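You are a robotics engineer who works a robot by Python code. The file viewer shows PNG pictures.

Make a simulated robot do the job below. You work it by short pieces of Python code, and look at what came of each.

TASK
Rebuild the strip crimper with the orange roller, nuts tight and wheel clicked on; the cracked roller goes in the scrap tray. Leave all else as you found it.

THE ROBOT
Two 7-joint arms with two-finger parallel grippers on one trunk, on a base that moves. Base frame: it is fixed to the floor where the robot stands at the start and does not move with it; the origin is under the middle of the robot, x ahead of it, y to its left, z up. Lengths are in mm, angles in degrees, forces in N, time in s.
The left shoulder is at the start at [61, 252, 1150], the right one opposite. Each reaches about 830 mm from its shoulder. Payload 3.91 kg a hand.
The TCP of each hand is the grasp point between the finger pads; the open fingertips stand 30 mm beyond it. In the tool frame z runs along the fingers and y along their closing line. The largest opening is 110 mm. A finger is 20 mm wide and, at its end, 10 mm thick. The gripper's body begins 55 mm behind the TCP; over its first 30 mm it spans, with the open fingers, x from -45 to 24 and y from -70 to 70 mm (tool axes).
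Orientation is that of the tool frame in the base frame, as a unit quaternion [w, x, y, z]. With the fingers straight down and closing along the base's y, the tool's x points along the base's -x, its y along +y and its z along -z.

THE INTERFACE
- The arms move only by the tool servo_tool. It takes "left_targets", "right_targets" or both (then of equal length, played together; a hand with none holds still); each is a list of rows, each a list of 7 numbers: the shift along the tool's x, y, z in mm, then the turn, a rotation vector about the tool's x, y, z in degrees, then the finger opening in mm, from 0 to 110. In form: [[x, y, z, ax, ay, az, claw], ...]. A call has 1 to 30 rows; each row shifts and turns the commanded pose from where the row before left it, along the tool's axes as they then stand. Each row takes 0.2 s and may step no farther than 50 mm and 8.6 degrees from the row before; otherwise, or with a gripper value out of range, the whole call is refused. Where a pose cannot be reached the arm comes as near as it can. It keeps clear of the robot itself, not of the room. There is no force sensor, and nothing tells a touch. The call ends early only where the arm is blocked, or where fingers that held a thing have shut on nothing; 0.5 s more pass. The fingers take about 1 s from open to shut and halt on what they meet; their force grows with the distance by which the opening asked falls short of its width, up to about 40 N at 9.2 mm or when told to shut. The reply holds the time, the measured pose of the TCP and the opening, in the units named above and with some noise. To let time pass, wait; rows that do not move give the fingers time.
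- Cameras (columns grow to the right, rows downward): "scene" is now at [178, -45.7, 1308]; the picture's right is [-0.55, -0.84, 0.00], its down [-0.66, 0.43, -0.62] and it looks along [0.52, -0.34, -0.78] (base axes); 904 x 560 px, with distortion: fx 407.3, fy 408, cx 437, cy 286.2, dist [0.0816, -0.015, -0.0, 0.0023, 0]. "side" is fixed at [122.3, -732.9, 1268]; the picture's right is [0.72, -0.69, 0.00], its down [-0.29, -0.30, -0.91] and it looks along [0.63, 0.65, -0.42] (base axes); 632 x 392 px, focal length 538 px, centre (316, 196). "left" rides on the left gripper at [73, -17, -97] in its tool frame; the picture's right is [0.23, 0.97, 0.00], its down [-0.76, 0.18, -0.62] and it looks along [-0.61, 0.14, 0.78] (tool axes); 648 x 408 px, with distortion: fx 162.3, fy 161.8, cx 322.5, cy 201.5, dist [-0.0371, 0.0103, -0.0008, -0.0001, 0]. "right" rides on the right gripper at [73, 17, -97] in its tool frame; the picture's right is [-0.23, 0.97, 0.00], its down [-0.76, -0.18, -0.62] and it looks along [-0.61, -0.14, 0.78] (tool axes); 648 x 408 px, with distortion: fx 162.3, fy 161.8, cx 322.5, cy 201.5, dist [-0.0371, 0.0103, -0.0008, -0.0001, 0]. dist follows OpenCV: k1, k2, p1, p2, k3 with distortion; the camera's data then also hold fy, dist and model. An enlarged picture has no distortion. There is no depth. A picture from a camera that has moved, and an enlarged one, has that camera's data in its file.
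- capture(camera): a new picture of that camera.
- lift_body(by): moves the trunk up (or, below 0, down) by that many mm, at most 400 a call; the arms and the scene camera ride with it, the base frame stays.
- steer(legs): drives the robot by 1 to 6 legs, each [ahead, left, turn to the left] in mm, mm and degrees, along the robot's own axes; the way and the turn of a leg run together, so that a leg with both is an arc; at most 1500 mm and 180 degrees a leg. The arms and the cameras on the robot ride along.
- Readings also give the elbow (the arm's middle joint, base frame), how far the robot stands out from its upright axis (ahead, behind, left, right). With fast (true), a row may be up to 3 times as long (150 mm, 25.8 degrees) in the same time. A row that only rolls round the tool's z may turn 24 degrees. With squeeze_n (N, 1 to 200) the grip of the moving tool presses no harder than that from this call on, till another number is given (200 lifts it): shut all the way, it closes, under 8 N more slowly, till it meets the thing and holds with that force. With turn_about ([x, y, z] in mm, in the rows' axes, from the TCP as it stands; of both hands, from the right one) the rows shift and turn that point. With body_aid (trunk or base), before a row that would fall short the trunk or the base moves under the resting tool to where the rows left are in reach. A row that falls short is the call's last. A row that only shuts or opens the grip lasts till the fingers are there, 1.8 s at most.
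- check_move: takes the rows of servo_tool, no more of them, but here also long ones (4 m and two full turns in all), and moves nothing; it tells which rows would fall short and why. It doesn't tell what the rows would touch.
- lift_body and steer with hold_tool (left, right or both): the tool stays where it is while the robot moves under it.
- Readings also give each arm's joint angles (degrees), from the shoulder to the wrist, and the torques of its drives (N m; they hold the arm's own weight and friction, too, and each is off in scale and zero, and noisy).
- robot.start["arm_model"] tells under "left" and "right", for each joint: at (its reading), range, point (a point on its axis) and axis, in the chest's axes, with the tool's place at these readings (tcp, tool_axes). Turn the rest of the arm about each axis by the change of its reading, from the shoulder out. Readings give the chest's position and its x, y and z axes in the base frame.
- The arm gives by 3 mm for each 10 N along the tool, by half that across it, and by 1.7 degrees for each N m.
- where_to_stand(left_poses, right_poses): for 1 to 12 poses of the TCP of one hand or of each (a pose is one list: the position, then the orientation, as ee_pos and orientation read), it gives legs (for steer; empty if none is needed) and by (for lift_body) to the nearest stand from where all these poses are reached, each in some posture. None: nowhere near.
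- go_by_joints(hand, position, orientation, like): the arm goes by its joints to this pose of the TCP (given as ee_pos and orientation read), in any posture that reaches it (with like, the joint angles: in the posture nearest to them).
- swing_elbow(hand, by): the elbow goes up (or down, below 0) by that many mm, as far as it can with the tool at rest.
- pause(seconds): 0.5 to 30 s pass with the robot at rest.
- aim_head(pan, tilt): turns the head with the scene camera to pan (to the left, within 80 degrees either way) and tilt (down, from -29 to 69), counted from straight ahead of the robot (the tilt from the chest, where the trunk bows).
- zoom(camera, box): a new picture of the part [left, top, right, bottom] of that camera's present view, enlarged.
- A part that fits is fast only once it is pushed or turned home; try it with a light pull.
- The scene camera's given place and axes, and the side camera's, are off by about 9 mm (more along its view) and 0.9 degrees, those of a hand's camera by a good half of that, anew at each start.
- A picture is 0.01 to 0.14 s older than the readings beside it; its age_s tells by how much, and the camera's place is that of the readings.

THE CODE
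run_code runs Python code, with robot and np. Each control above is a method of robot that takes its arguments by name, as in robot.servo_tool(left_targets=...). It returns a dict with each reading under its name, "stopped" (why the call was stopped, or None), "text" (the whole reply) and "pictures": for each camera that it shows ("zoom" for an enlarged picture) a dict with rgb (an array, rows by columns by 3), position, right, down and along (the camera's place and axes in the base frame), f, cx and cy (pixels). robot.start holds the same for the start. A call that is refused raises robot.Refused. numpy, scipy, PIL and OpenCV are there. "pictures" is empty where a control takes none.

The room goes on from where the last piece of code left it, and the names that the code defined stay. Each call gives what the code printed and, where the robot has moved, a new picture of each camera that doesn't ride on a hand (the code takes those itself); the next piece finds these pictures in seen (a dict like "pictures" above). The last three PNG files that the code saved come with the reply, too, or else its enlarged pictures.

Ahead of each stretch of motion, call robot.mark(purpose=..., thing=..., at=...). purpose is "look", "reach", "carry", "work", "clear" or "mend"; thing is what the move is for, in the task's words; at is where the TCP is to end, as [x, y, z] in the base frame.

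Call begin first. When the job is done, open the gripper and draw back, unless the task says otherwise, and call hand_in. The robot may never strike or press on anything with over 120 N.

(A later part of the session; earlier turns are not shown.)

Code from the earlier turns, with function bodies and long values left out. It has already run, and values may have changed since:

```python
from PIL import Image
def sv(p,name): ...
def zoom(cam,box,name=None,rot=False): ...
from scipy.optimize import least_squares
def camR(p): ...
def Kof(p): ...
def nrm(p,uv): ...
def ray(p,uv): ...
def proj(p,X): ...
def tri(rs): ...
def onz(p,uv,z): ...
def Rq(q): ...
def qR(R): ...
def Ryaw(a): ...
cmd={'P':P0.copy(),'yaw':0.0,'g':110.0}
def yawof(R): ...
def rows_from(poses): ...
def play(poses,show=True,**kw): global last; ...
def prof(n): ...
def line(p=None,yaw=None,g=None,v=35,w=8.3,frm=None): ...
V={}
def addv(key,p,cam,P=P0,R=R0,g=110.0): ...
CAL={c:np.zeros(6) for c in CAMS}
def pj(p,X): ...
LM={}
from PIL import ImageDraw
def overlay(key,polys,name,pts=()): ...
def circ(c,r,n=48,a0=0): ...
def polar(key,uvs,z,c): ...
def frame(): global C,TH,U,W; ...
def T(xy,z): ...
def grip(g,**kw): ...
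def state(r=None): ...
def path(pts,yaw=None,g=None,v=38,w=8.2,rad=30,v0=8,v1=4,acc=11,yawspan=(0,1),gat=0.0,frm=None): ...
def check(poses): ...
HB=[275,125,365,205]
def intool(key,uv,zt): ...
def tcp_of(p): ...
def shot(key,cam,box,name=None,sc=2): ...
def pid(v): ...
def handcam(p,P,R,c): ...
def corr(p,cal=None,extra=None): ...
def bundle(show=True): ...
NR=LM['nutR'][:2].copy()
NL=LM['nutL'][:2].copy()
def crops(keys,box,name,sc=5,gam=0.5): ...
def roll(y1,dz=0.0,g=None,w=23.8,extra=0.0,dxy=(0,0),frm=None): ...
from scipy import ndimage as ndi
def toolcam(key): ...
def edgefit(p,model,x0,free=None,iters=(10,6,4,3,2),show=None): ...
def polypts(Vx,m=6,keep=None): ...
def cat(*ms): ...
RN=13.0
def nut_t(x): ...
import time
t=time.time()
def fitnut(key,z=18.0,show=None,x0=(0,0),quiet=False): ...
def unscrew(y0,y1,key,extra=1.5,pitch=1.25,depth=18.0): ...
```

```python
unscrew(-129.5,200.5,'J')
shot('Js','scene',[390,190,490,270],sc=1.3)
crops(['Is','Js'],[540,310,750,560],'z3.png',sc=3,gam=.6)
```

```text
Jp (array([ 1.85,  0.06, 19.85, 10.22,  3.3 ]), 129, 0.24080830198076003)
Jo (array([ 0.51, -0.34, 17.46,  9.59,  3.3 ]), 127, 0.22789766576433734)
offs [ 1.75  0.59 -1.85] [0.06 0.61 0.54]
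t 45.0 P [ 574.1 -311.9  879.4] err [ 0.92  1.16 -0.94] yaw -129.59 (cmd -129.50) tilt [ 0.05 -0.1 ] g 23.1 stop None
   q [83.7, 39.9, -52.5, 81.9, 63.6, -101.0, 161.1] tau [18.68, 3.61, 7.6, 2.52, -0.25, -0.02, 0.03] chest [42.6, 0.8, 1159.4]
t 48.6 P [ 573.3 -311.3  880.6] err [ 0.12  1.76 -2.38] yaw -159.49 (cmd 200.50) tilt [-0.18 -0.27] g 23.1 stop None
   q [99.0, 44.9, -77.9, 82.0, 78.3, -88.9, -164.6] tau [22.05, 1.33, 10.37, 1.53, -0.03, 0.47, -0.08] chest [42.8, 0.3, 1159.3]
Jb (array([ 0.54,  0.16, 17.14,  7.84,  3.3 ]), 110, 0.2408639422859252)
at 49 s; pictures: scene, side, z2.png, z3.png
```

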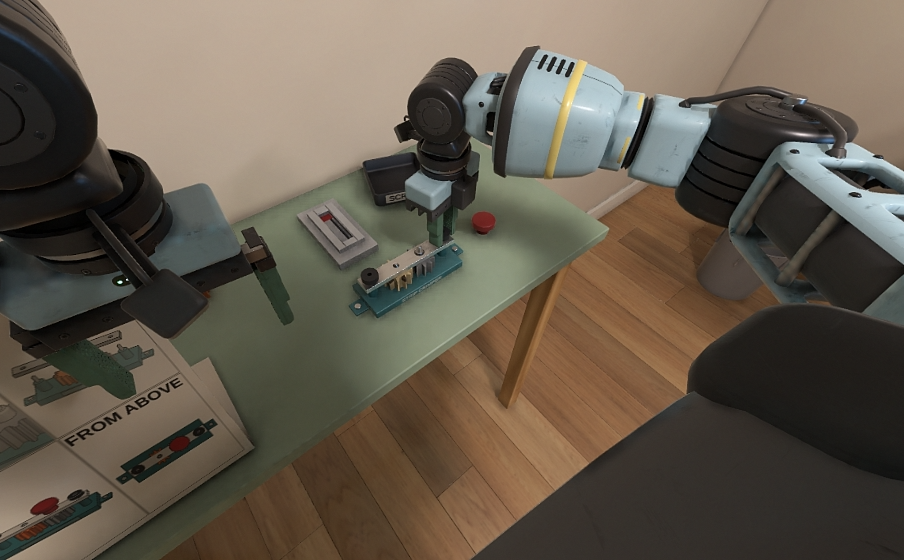

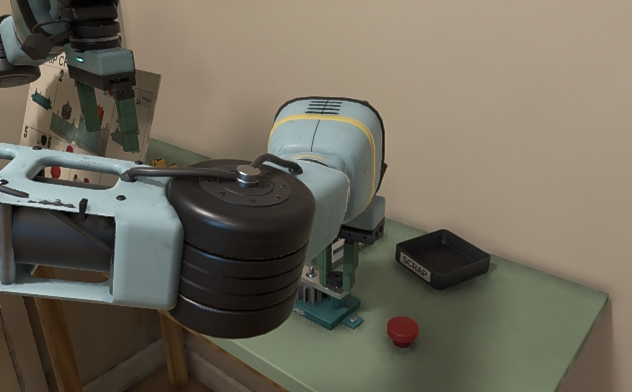

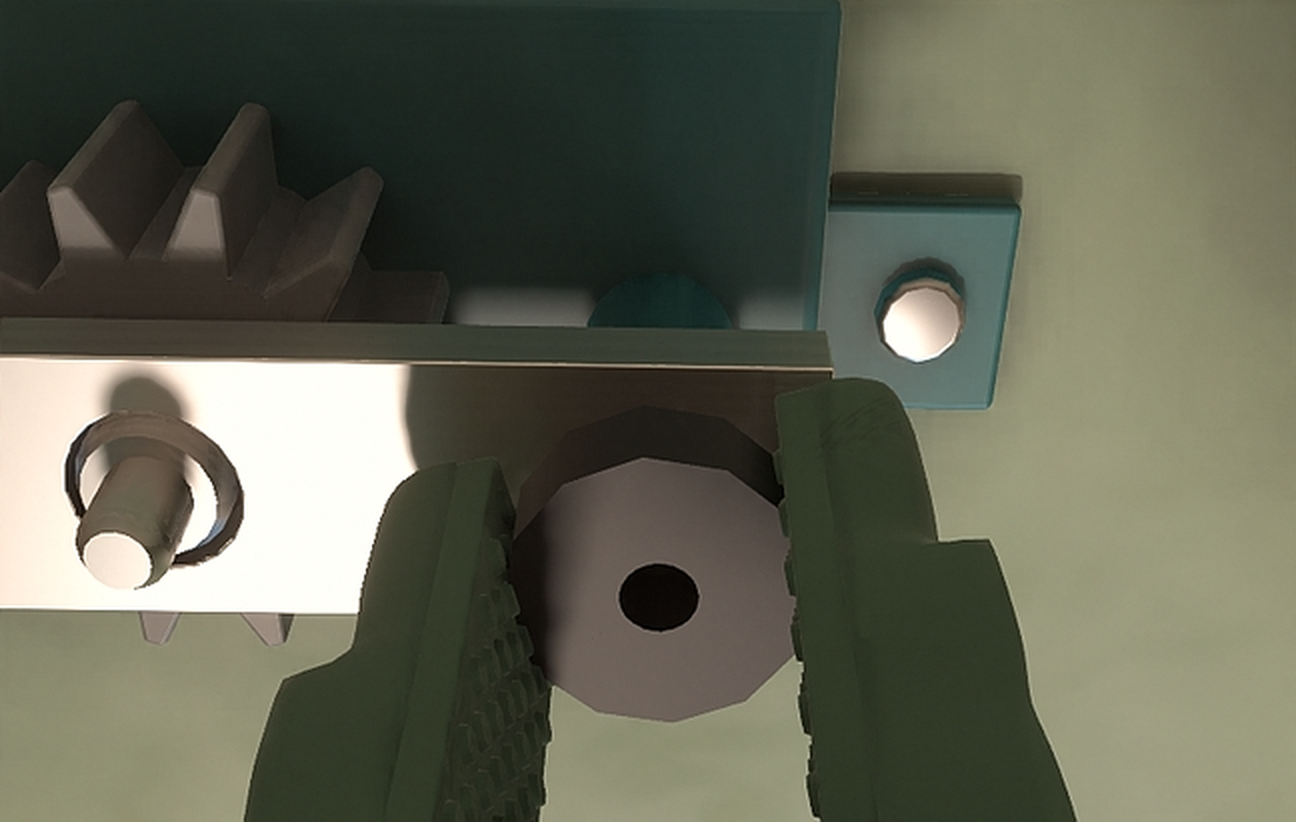

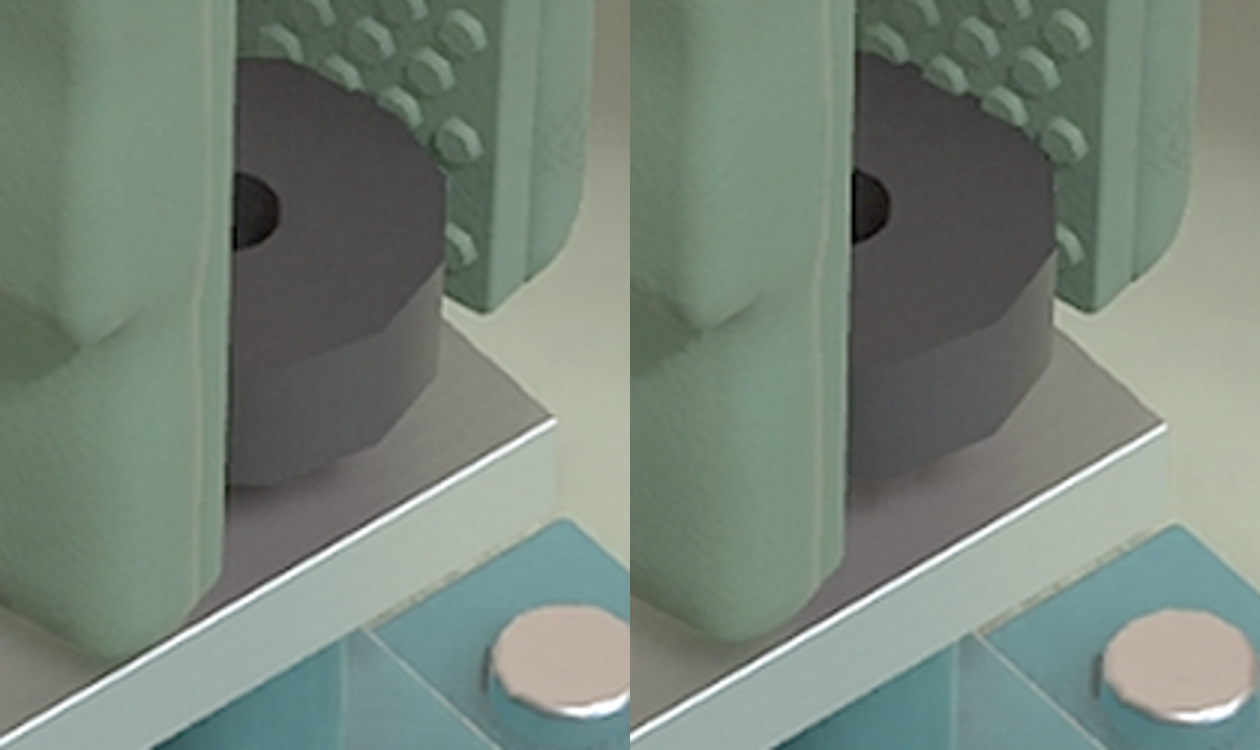

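```python
unscrew(-129.5,200.5,'K')
shot('Ks','scene',[390,190,490,270],sc=1.3)
crops(['Js','Ks'],[540,310,750,560],'z3.png',sc=3,gam=.6)
```

```text
Kp (array([-0.6 ,  0.48, 19.58,  7.8 ,  3.3 ]), 131, 0.2442278162101755)
Ko (array([-0.05, -0.04, 17.58,  7.45,  3.3 ]), 127, 0.23725033193524203)
offs [-0.39 -0.66 -1.58] [-0.06 -0.01  0.42]
t 53.5 P [ 574.1 -310.1  880.3] err [ 1.16  3.35 -1.1 ] yaw -129.69 (cmd -129.50) tilt [0. 0.] g 24.4 stop None
   q [84.0, 39.9, -52.5, 82.0, 63.7, -101.2, 161.3] tau [18.57, 3.34, 7.32, 2.88, -0.09, 0.03, -0.04] chest [42.7, 0.7, 1159.0]
t 57.1 P [ 574.5 -310.4  884.4] err [1.56 3.05 0.35] yaw -159.15 (cmd 200.50) tilt [ 0.13 -0.09] g 24.4 stop None
   q [99.0, 45.0, -77.3, 82.0, 78.3, -89.3, -164.9] tau [18.69, 2.47, 8.28, 1.01, -0.01, 0.04, -0.02] chest [42.8, 0.7, 1158.9]
Kb (array([ 0.11,  0.15, 17.46,  7.67,  3.3 ]), 123, 0.2523438593165805)
at 57 s; pictures: scene, side, z2.png, z3.png
```

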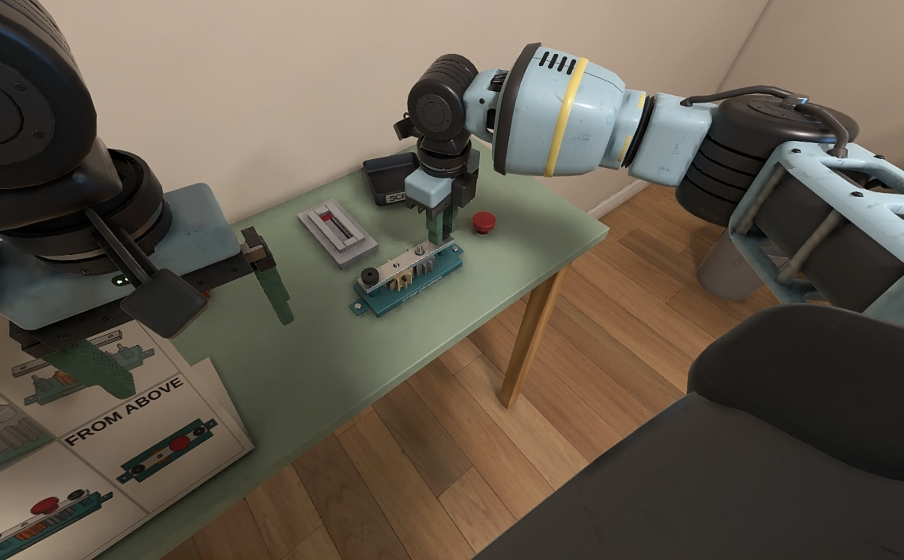

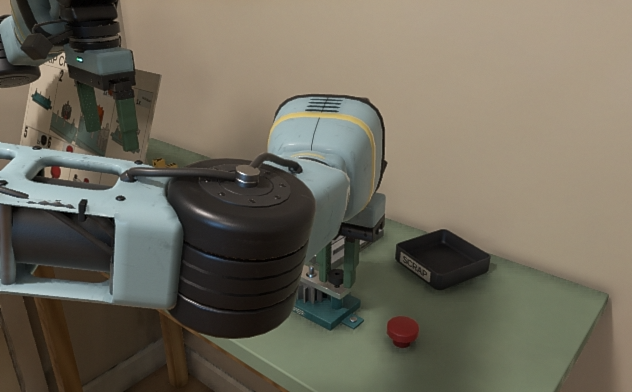

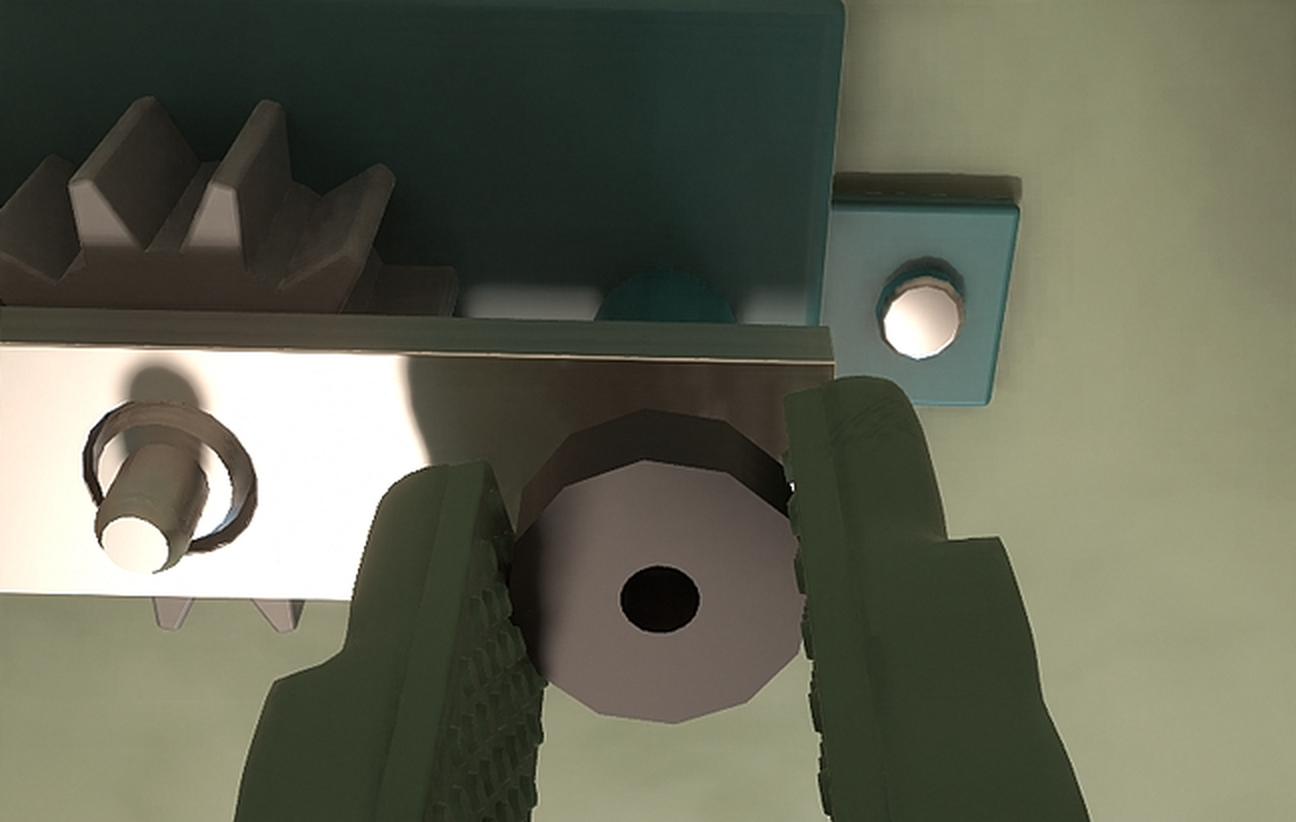

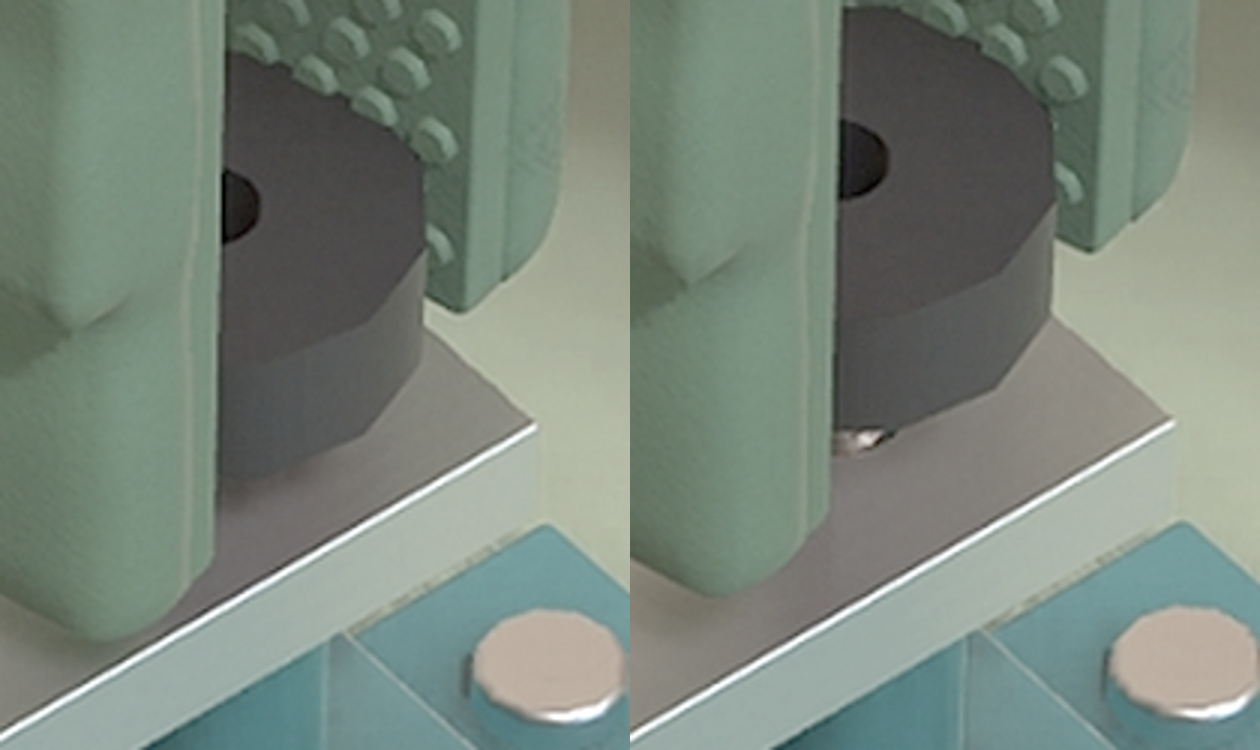

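```python
BIAS=np.array([1.0,1.6,-0.3])
RSPOT=np.array([522.,-385.])
robot.mark(purpose='carry',thing='right nut',at=[*RSPOT,830])
def go(pts,yaw=None,**kw):
    show=kw.pop('show',True)
    try: return play(path(pts,yaw=yaw,w=20,**kw),show=show)
    except robot.Refused as e:
        print('refused',e); return play(path(pts,yaw=yaw,w=8.5,**kw),show=show)
r=go([cmd['P']+[0,0,20],T(RSPOT,895),T(RSPOT,832)],yaw=80,rad=25,v0=5,v1=4,yawspan=(.08,.85))
shot('L1','right',[250,110,390,230],'z1.png')
shot('Ls','scene',[420,200,540,290],'z2.png',sc=1.4)
shot('Ld','side',[300,290,430,385],'z3.png')
```

```text
refused row 3 steps farther than a row can; nothing moved
t 61.4 P [ 522.4 -384.7  833.2] err [1.4 1.9 0.9] yaw 80.18 (cmd 80.00) tilt [0.09 0.07] g 24.4 stop None
   q [89.0, 57.4, -74.1, 89.4, 76.1, -83.1, -49.3] tau [14.94, 4.39, 8.29, 0.9, -0.04, 0.03, -0.05] chest [43.4, -0.1, 1158.9]
at 61 s; pictures: scene, side, z1.png, z2.png, z3.png
```

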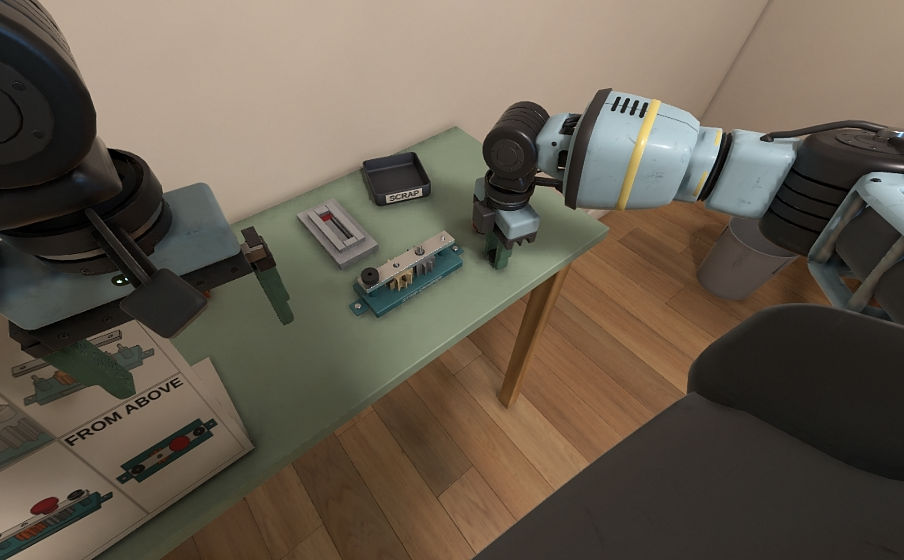

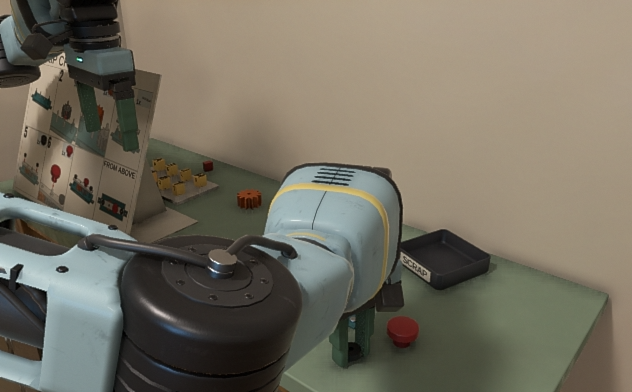

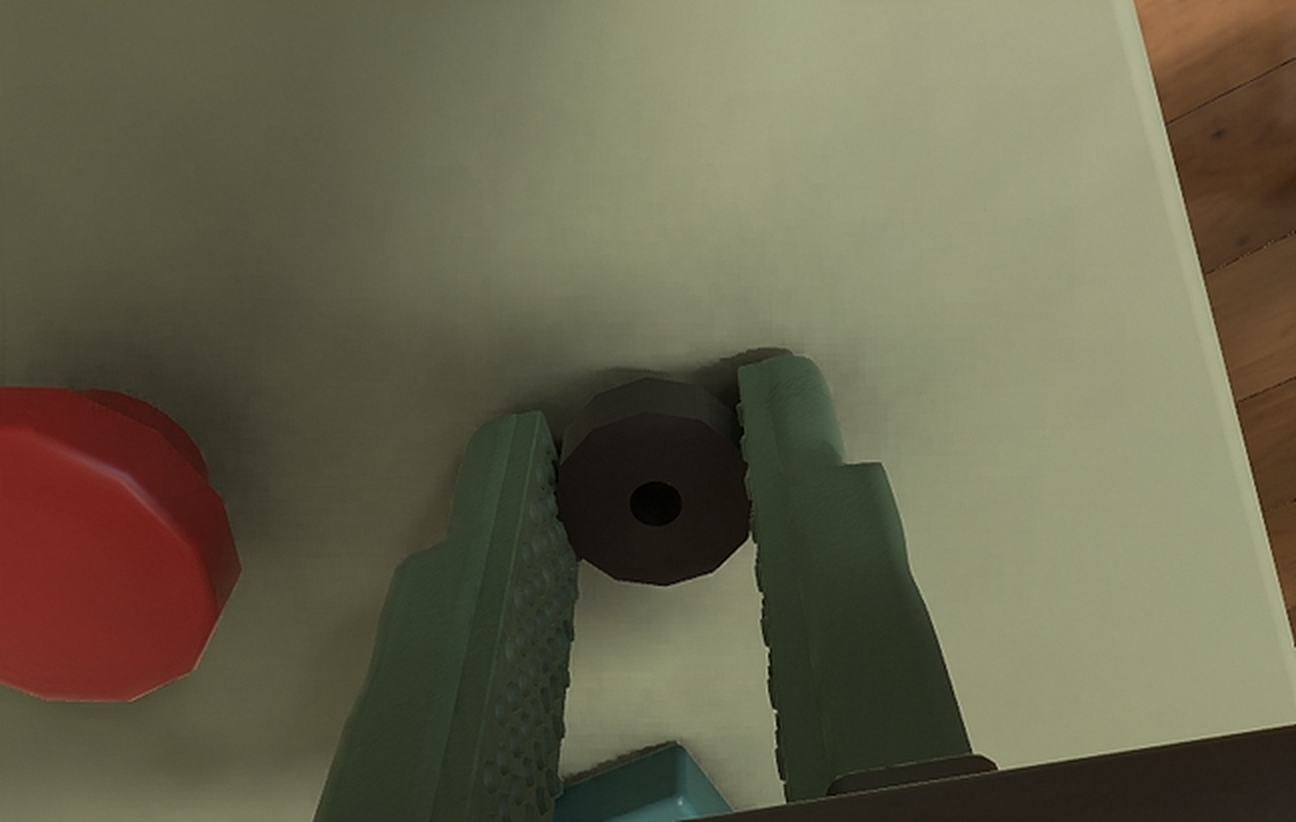

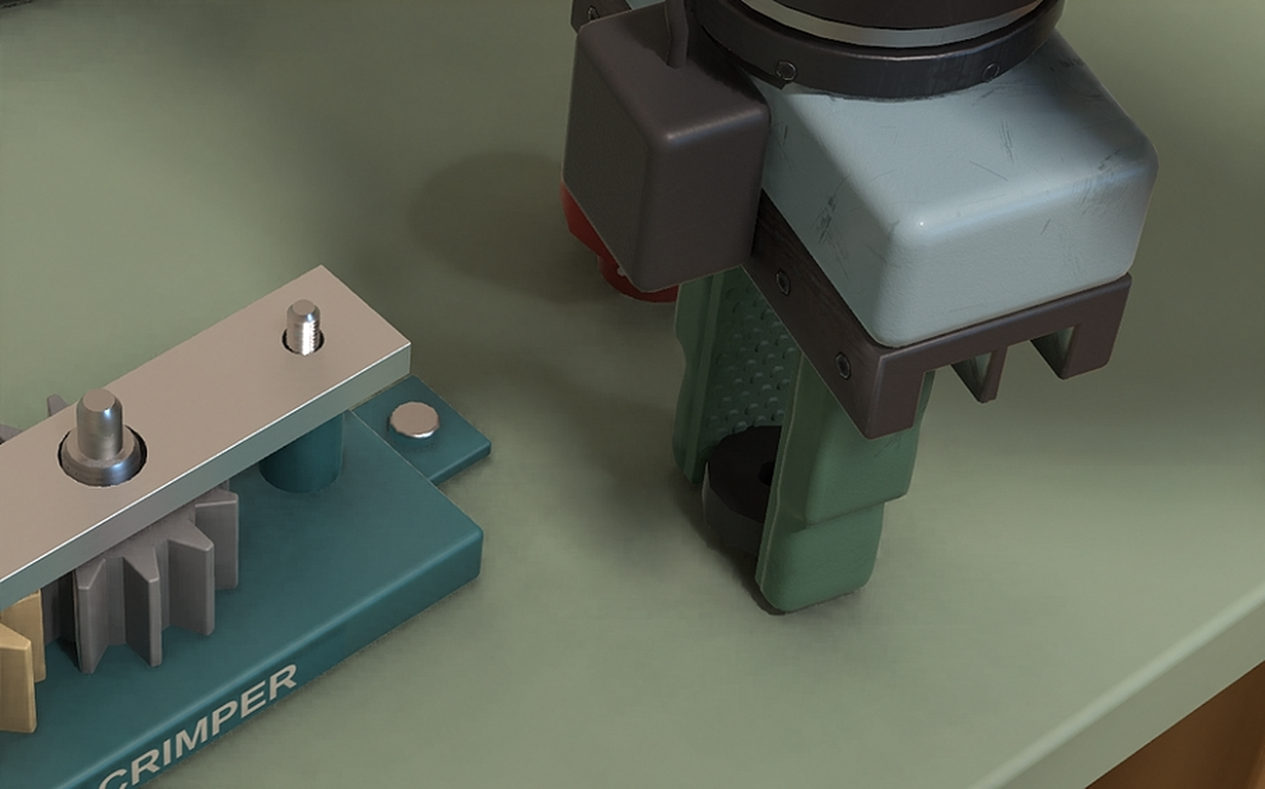

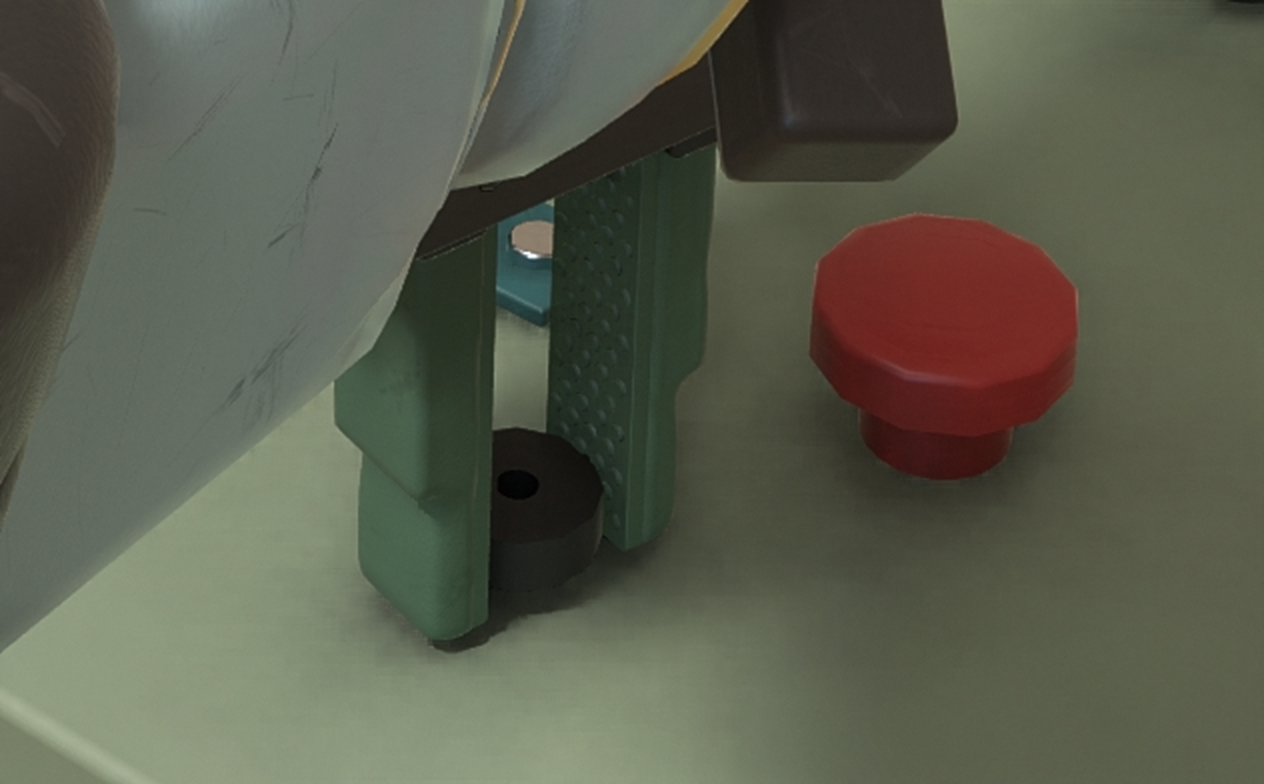

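```python
r=play(line(cmd['P']+[0,0,-2.8]))
robot.mark(purpose='clear',thing='right nut',at=[*RSPOT,860])
r=grip(36)
shot('L2','right',HB,'z1.png');xr=fitnut('L2')
RPOSE=(cmd['P'].copy(),cmd['yaw'],xr,V['L2']['P'],tcp_of(V['L2'])[0]);print(RPOSE)
def fitnut_w(key,c,show=None):
    p=corr(V[key]);out=[edgefit(p,nut_t,[*c,ph,3.3],free=[0,1,3],iters=(8,5,3,2)) for ph in range(0,30,6)]
    b=min(out,key=lambda o:(o[2]+.2)/o[1]);b=edgefit(p,nut_t,b[0],free=[0,1,3],iters=(2,),show=show);print(key,b);return b[0]
for k in('Cs','A1','C3'): fitnut_w(k,LM['nutL'])
for y0,y1 in((-120,210),(-90,230)):
    check([(T(RSPOT,900),80,40),(T(NL,900),-20,40),(T(NL,900),y0,40),(T(NL,877),y0,40)]+[(T(NL,877),y,40) for y in np.linspace(y0,y1,11)[1:]])
```

```text
t 61.7 P [ 521.9 -385.2  830. ] err [0.9 1.4 0.5] yaw 80.18 (cmd 80.00) tilt [0.09 0.07] g 24.4 stop None
   q [88.8, 57.3, -74.2, 89.2, 76.0, -82.9, -49.4] tau [14.28, 4.06, 7.67, 0.89, -0.18, 0.21, -0.01] chest [43.3, -0.1, 1158.9]
t 62.3 P [ 522.  -385.1  829.6] err [1.  1.5 0.1] yaw 80.18 (cmd 80.00) tilt [0. 0.] g 35.4 stop None
   q [88.8, 57.2, -74.2, 89.2, 75.9, -82.8, -49.3] tau [14.94, 4.35, 7.38, 1.06, 0.07, -0.14, 0.02] chest [43.3, 0.0, 1158.9]
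L2 (array([ 0.07,  0.13, 17.33,  7.78,  3.3 ]), 129, 0.20993332918900565)
(array([ 521. , -386.6,  829.5]), np.float64(80.0), array([ 0.07,  0.13, 17.33,  7.78,  3.3 ]), array([ 522. , -385.1,  829.6]), array([ 521.88, -385.53,  829.61]))
Cs (array([ 559.2 , -176.15,  858.98,    5.99,    3.3 ]), 124, 0.2422069726696321)
A1 (array([ 559.49, -176.08,  858.98,    6.23,    3.3 ]), 124, 0.2583431190467864)
C3 (array([ 559.33, -176.34,  858.98,    6.28,    3.3 ]), 128, 0.2691002528338632)
every row is in reach
right hand would fall short: row 14 (row 14: joint 7 at its end (1 is at the shoulder); short by 1.0 mm and 4.0 degrees; another posture of the arm reaches the last pose; with body_aid the robot looks for a place from which the rows are in reach)
at 62 s; pictures: scene, side, z1.png
```

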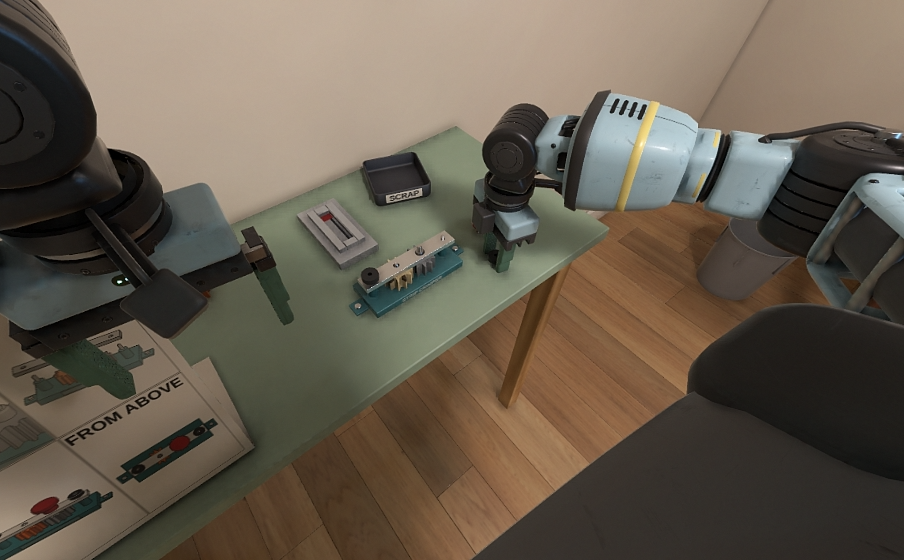

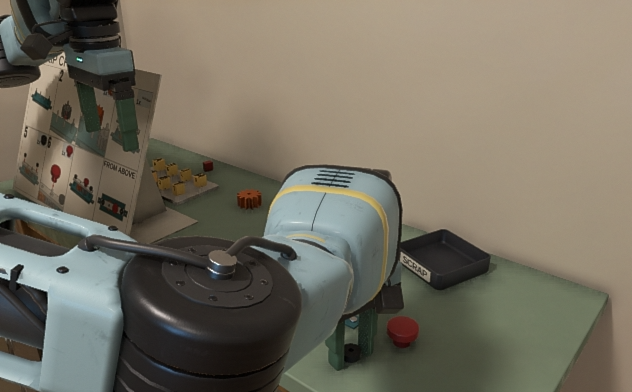

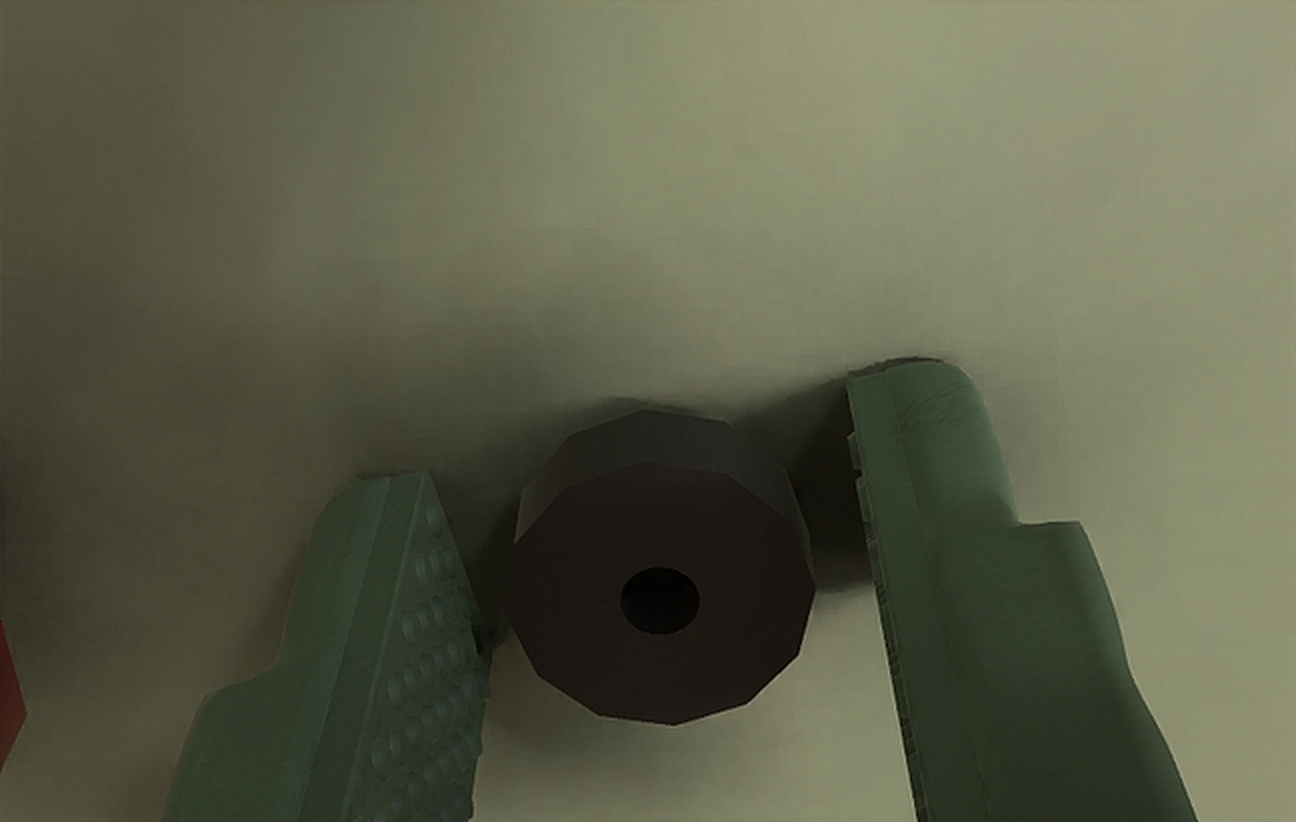

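```python
def go(pts,yaw=None,**kw):
    show=kw.pop('show',True); return play(path(pts,yaw=yaw,w=8.5,**kw),show=show)
BIAS=np.array([1.0,1.5,-0.2])
robot.mark(purpose='reach',thing='left nut',at=[*NL,877])
ps_=path([T(RSPOT,903),T(NL,903),T(NL,878)],yaw=-99,w=8.5,rad=35,v0=10,v1=5,yawspan=(.06,.97));print(len(ps_))
r=play(ps_)
shot('M1','right',HB,'z1.png');x=fitnut('M1');d=Ryaw(cmd['yaw'])@[x[0],x[1],x[2]-18.3];print(d)
```

```text
24
t 67.4 P [ 558.8 -176.6  877.7] err [ 0.41  1.19 -0.5 ] yaw -99.17 (cmd -99.00) tilt [0.09 0.07] g 35.5 stop None
   q [89.8, 29.2, -64.8, 85.7, 66.5, -99.4, 148.7] tau [18.91, 0.73, 7.72, 2.71, -0.07, 0.13, -0.06] chest [43.4, -0.2, 1158.8]
M1 (array([ 0.94,  0.46, 18.34, 14.62,  3.3 ]), 122, 0.23960890257428233)
[ 0.6   0.85 -0.04]
at 67 s; pictures: scene, side, z1.png
```

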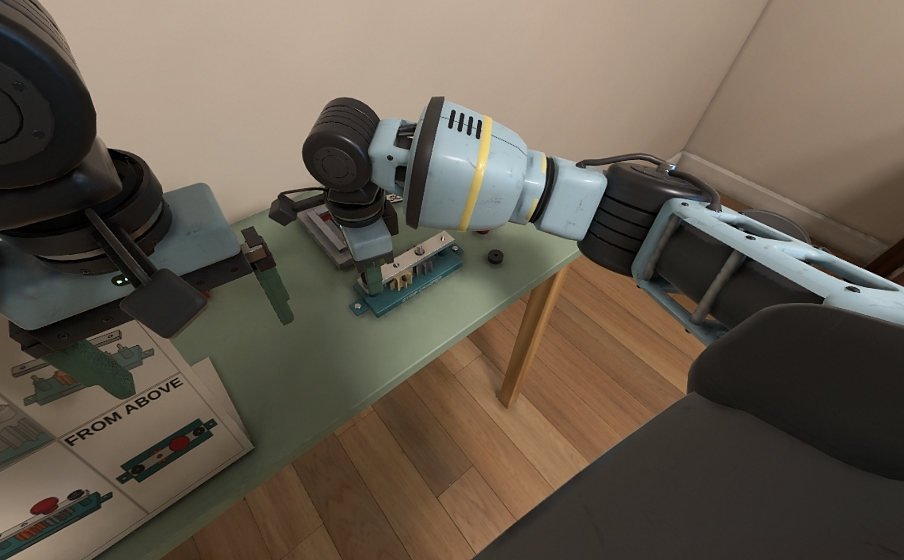

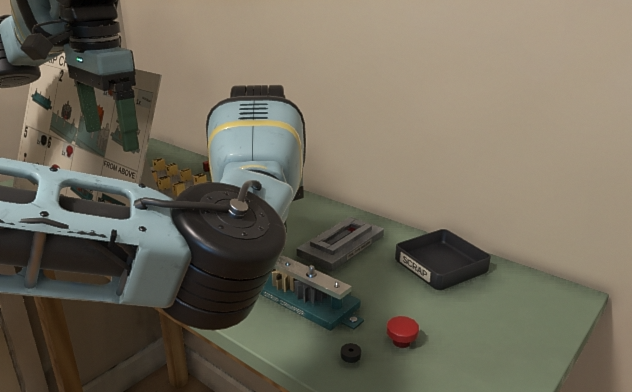

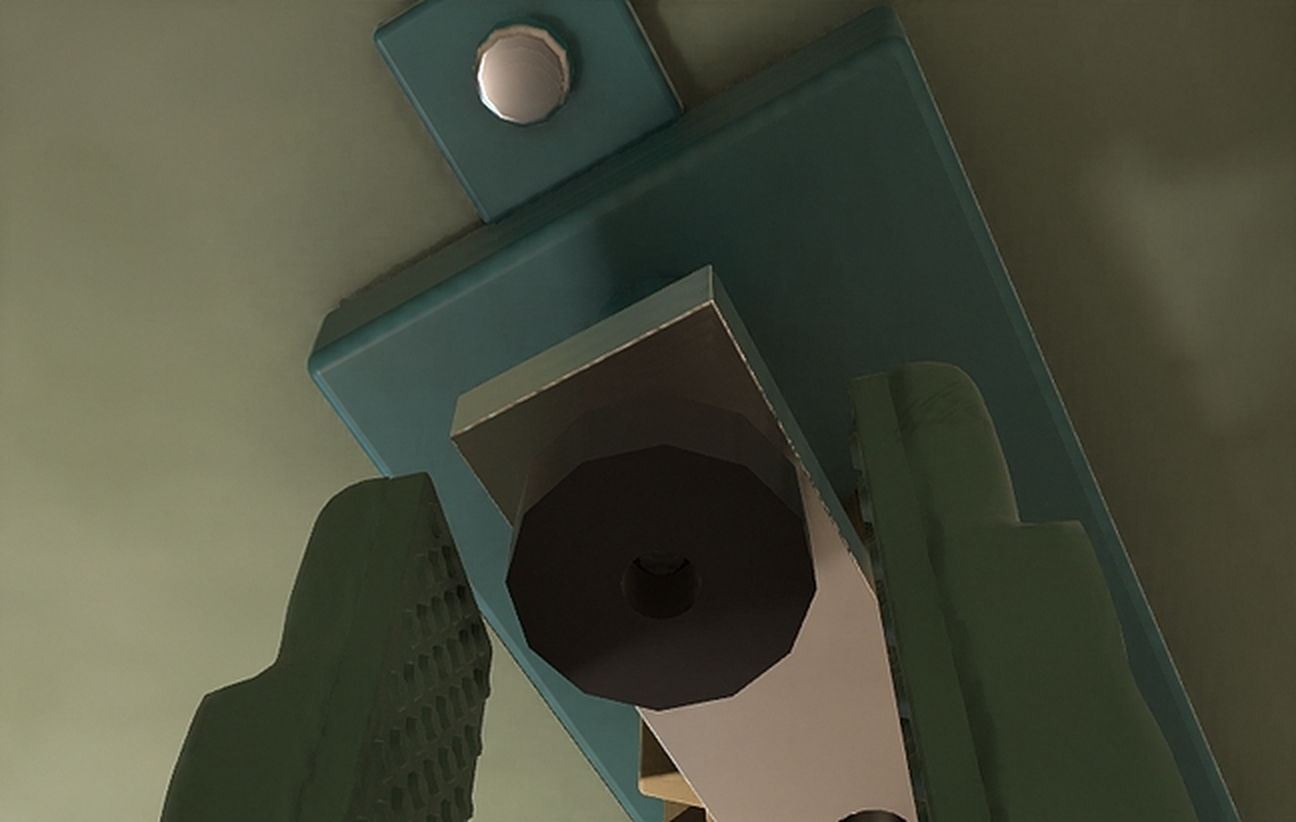

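```python
pp=cmd['P']+d
r=play([(pp,cmd['yaw'],36),(pp,cmd['yaw'],0)])
shot('M2','right',HB)
robot.mark(purpose='work',thing='left nut',at=[*NL,884])
r=play(roll(216,dz=1.1))
shot('M3','right',HB);fitnut('M3')
SL=[320,235,420,315]
shot('Ms','scene',SL,sc=1.3)
unscrew(-114,216,'N',extra=0,depth=18.6)
shot('Ns','scene',SL,'z3.png',sc=1.3)
crops(['M2','M3','Nb'],[612,550,712,650],'z1.png',sc=4,gam=.6)
```

```text
t 68.1 P [ 559.2 -176.1  877.3] err [ 0.21  0.84 -0.86] yaw -99.17 (cmd -99.00) tilt [ 0.15 -0.17] g 24.0 stop None
   q [89.9, 29.1, -64.9, 85.5, 66.5, -99.4, 148.7] tau [18.98, 1.17, 7.99, 2.79, -0.2, 0.29, 0.02] chest [43.3, -0.1, 1158.8]
t 71.5 P [ 558.5 -176.1  878.8] err [-0.49  0.84 -0.46] yaw -143.89 (cmd 216.00) tilt [-0.11 -0.4 ] g 23.2 stop None
   q [104.2, 32.0, -87.1, 85.4, 80.6, -86.5, -162.7] tau [21.56, -0.21, 9.93, 0.26, -0.38, 1.02, -0.02] chest [43.5, 0.0, 1158.7]
M3 (array([ 0.66,  0.13, 18.3 ,  9.23,  3.3 ]), 117, 0.22528371021219118)
Np (array([-1.6 , -0.05, 19.14,  9.2 ,  3.3 ]), 128, 0.2513549921106828)
No (array([-0.18,  0.71, 18.83,  9.2 ,  3.3 ]), 129, 0.2336389817352989)
offs [-1.32 -0.89 -0.54] [ 0.57 -0.45 -0.23]
t 76.2 P [ 559.6 -174.4  879.2] err [1.4  3.07 0.48] yaw -114.08 (cmd -114.00) tilt [-0.06  0.1 ] g 24.6 stop None
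   q [88.8, 28.6, -62.9, 85.5, 65.4, -100.6, 163.2] tau [18.98, -0.19, 7.11, 2.95, 0.28, -0.17, -0.04] chest [43.5, -0.2, 1158.5]
t 80.4 P [ 559.4 -175.6  879.9] err [1.2  1.87 0.04] yaw -144.00 (cmd 216.00) tilt [0.18 0.18] g 24.6 stop None
   q [104.4, 32.3, -87.2, 85.6, 80.9, -86.0, -162.6] tau [22.51, 1.02, 10.12, 1.32, -0.04, -0.16, 0.1] chest [43.6, -0.5, 1160.0]
Nb (array([-0.04,  0.17, 18.49,  9.89,  3.3 ]), 117, 0.23294793011187867)
at 80 s; pictures: scene, side, z2.png, z3.png, z1.png
```

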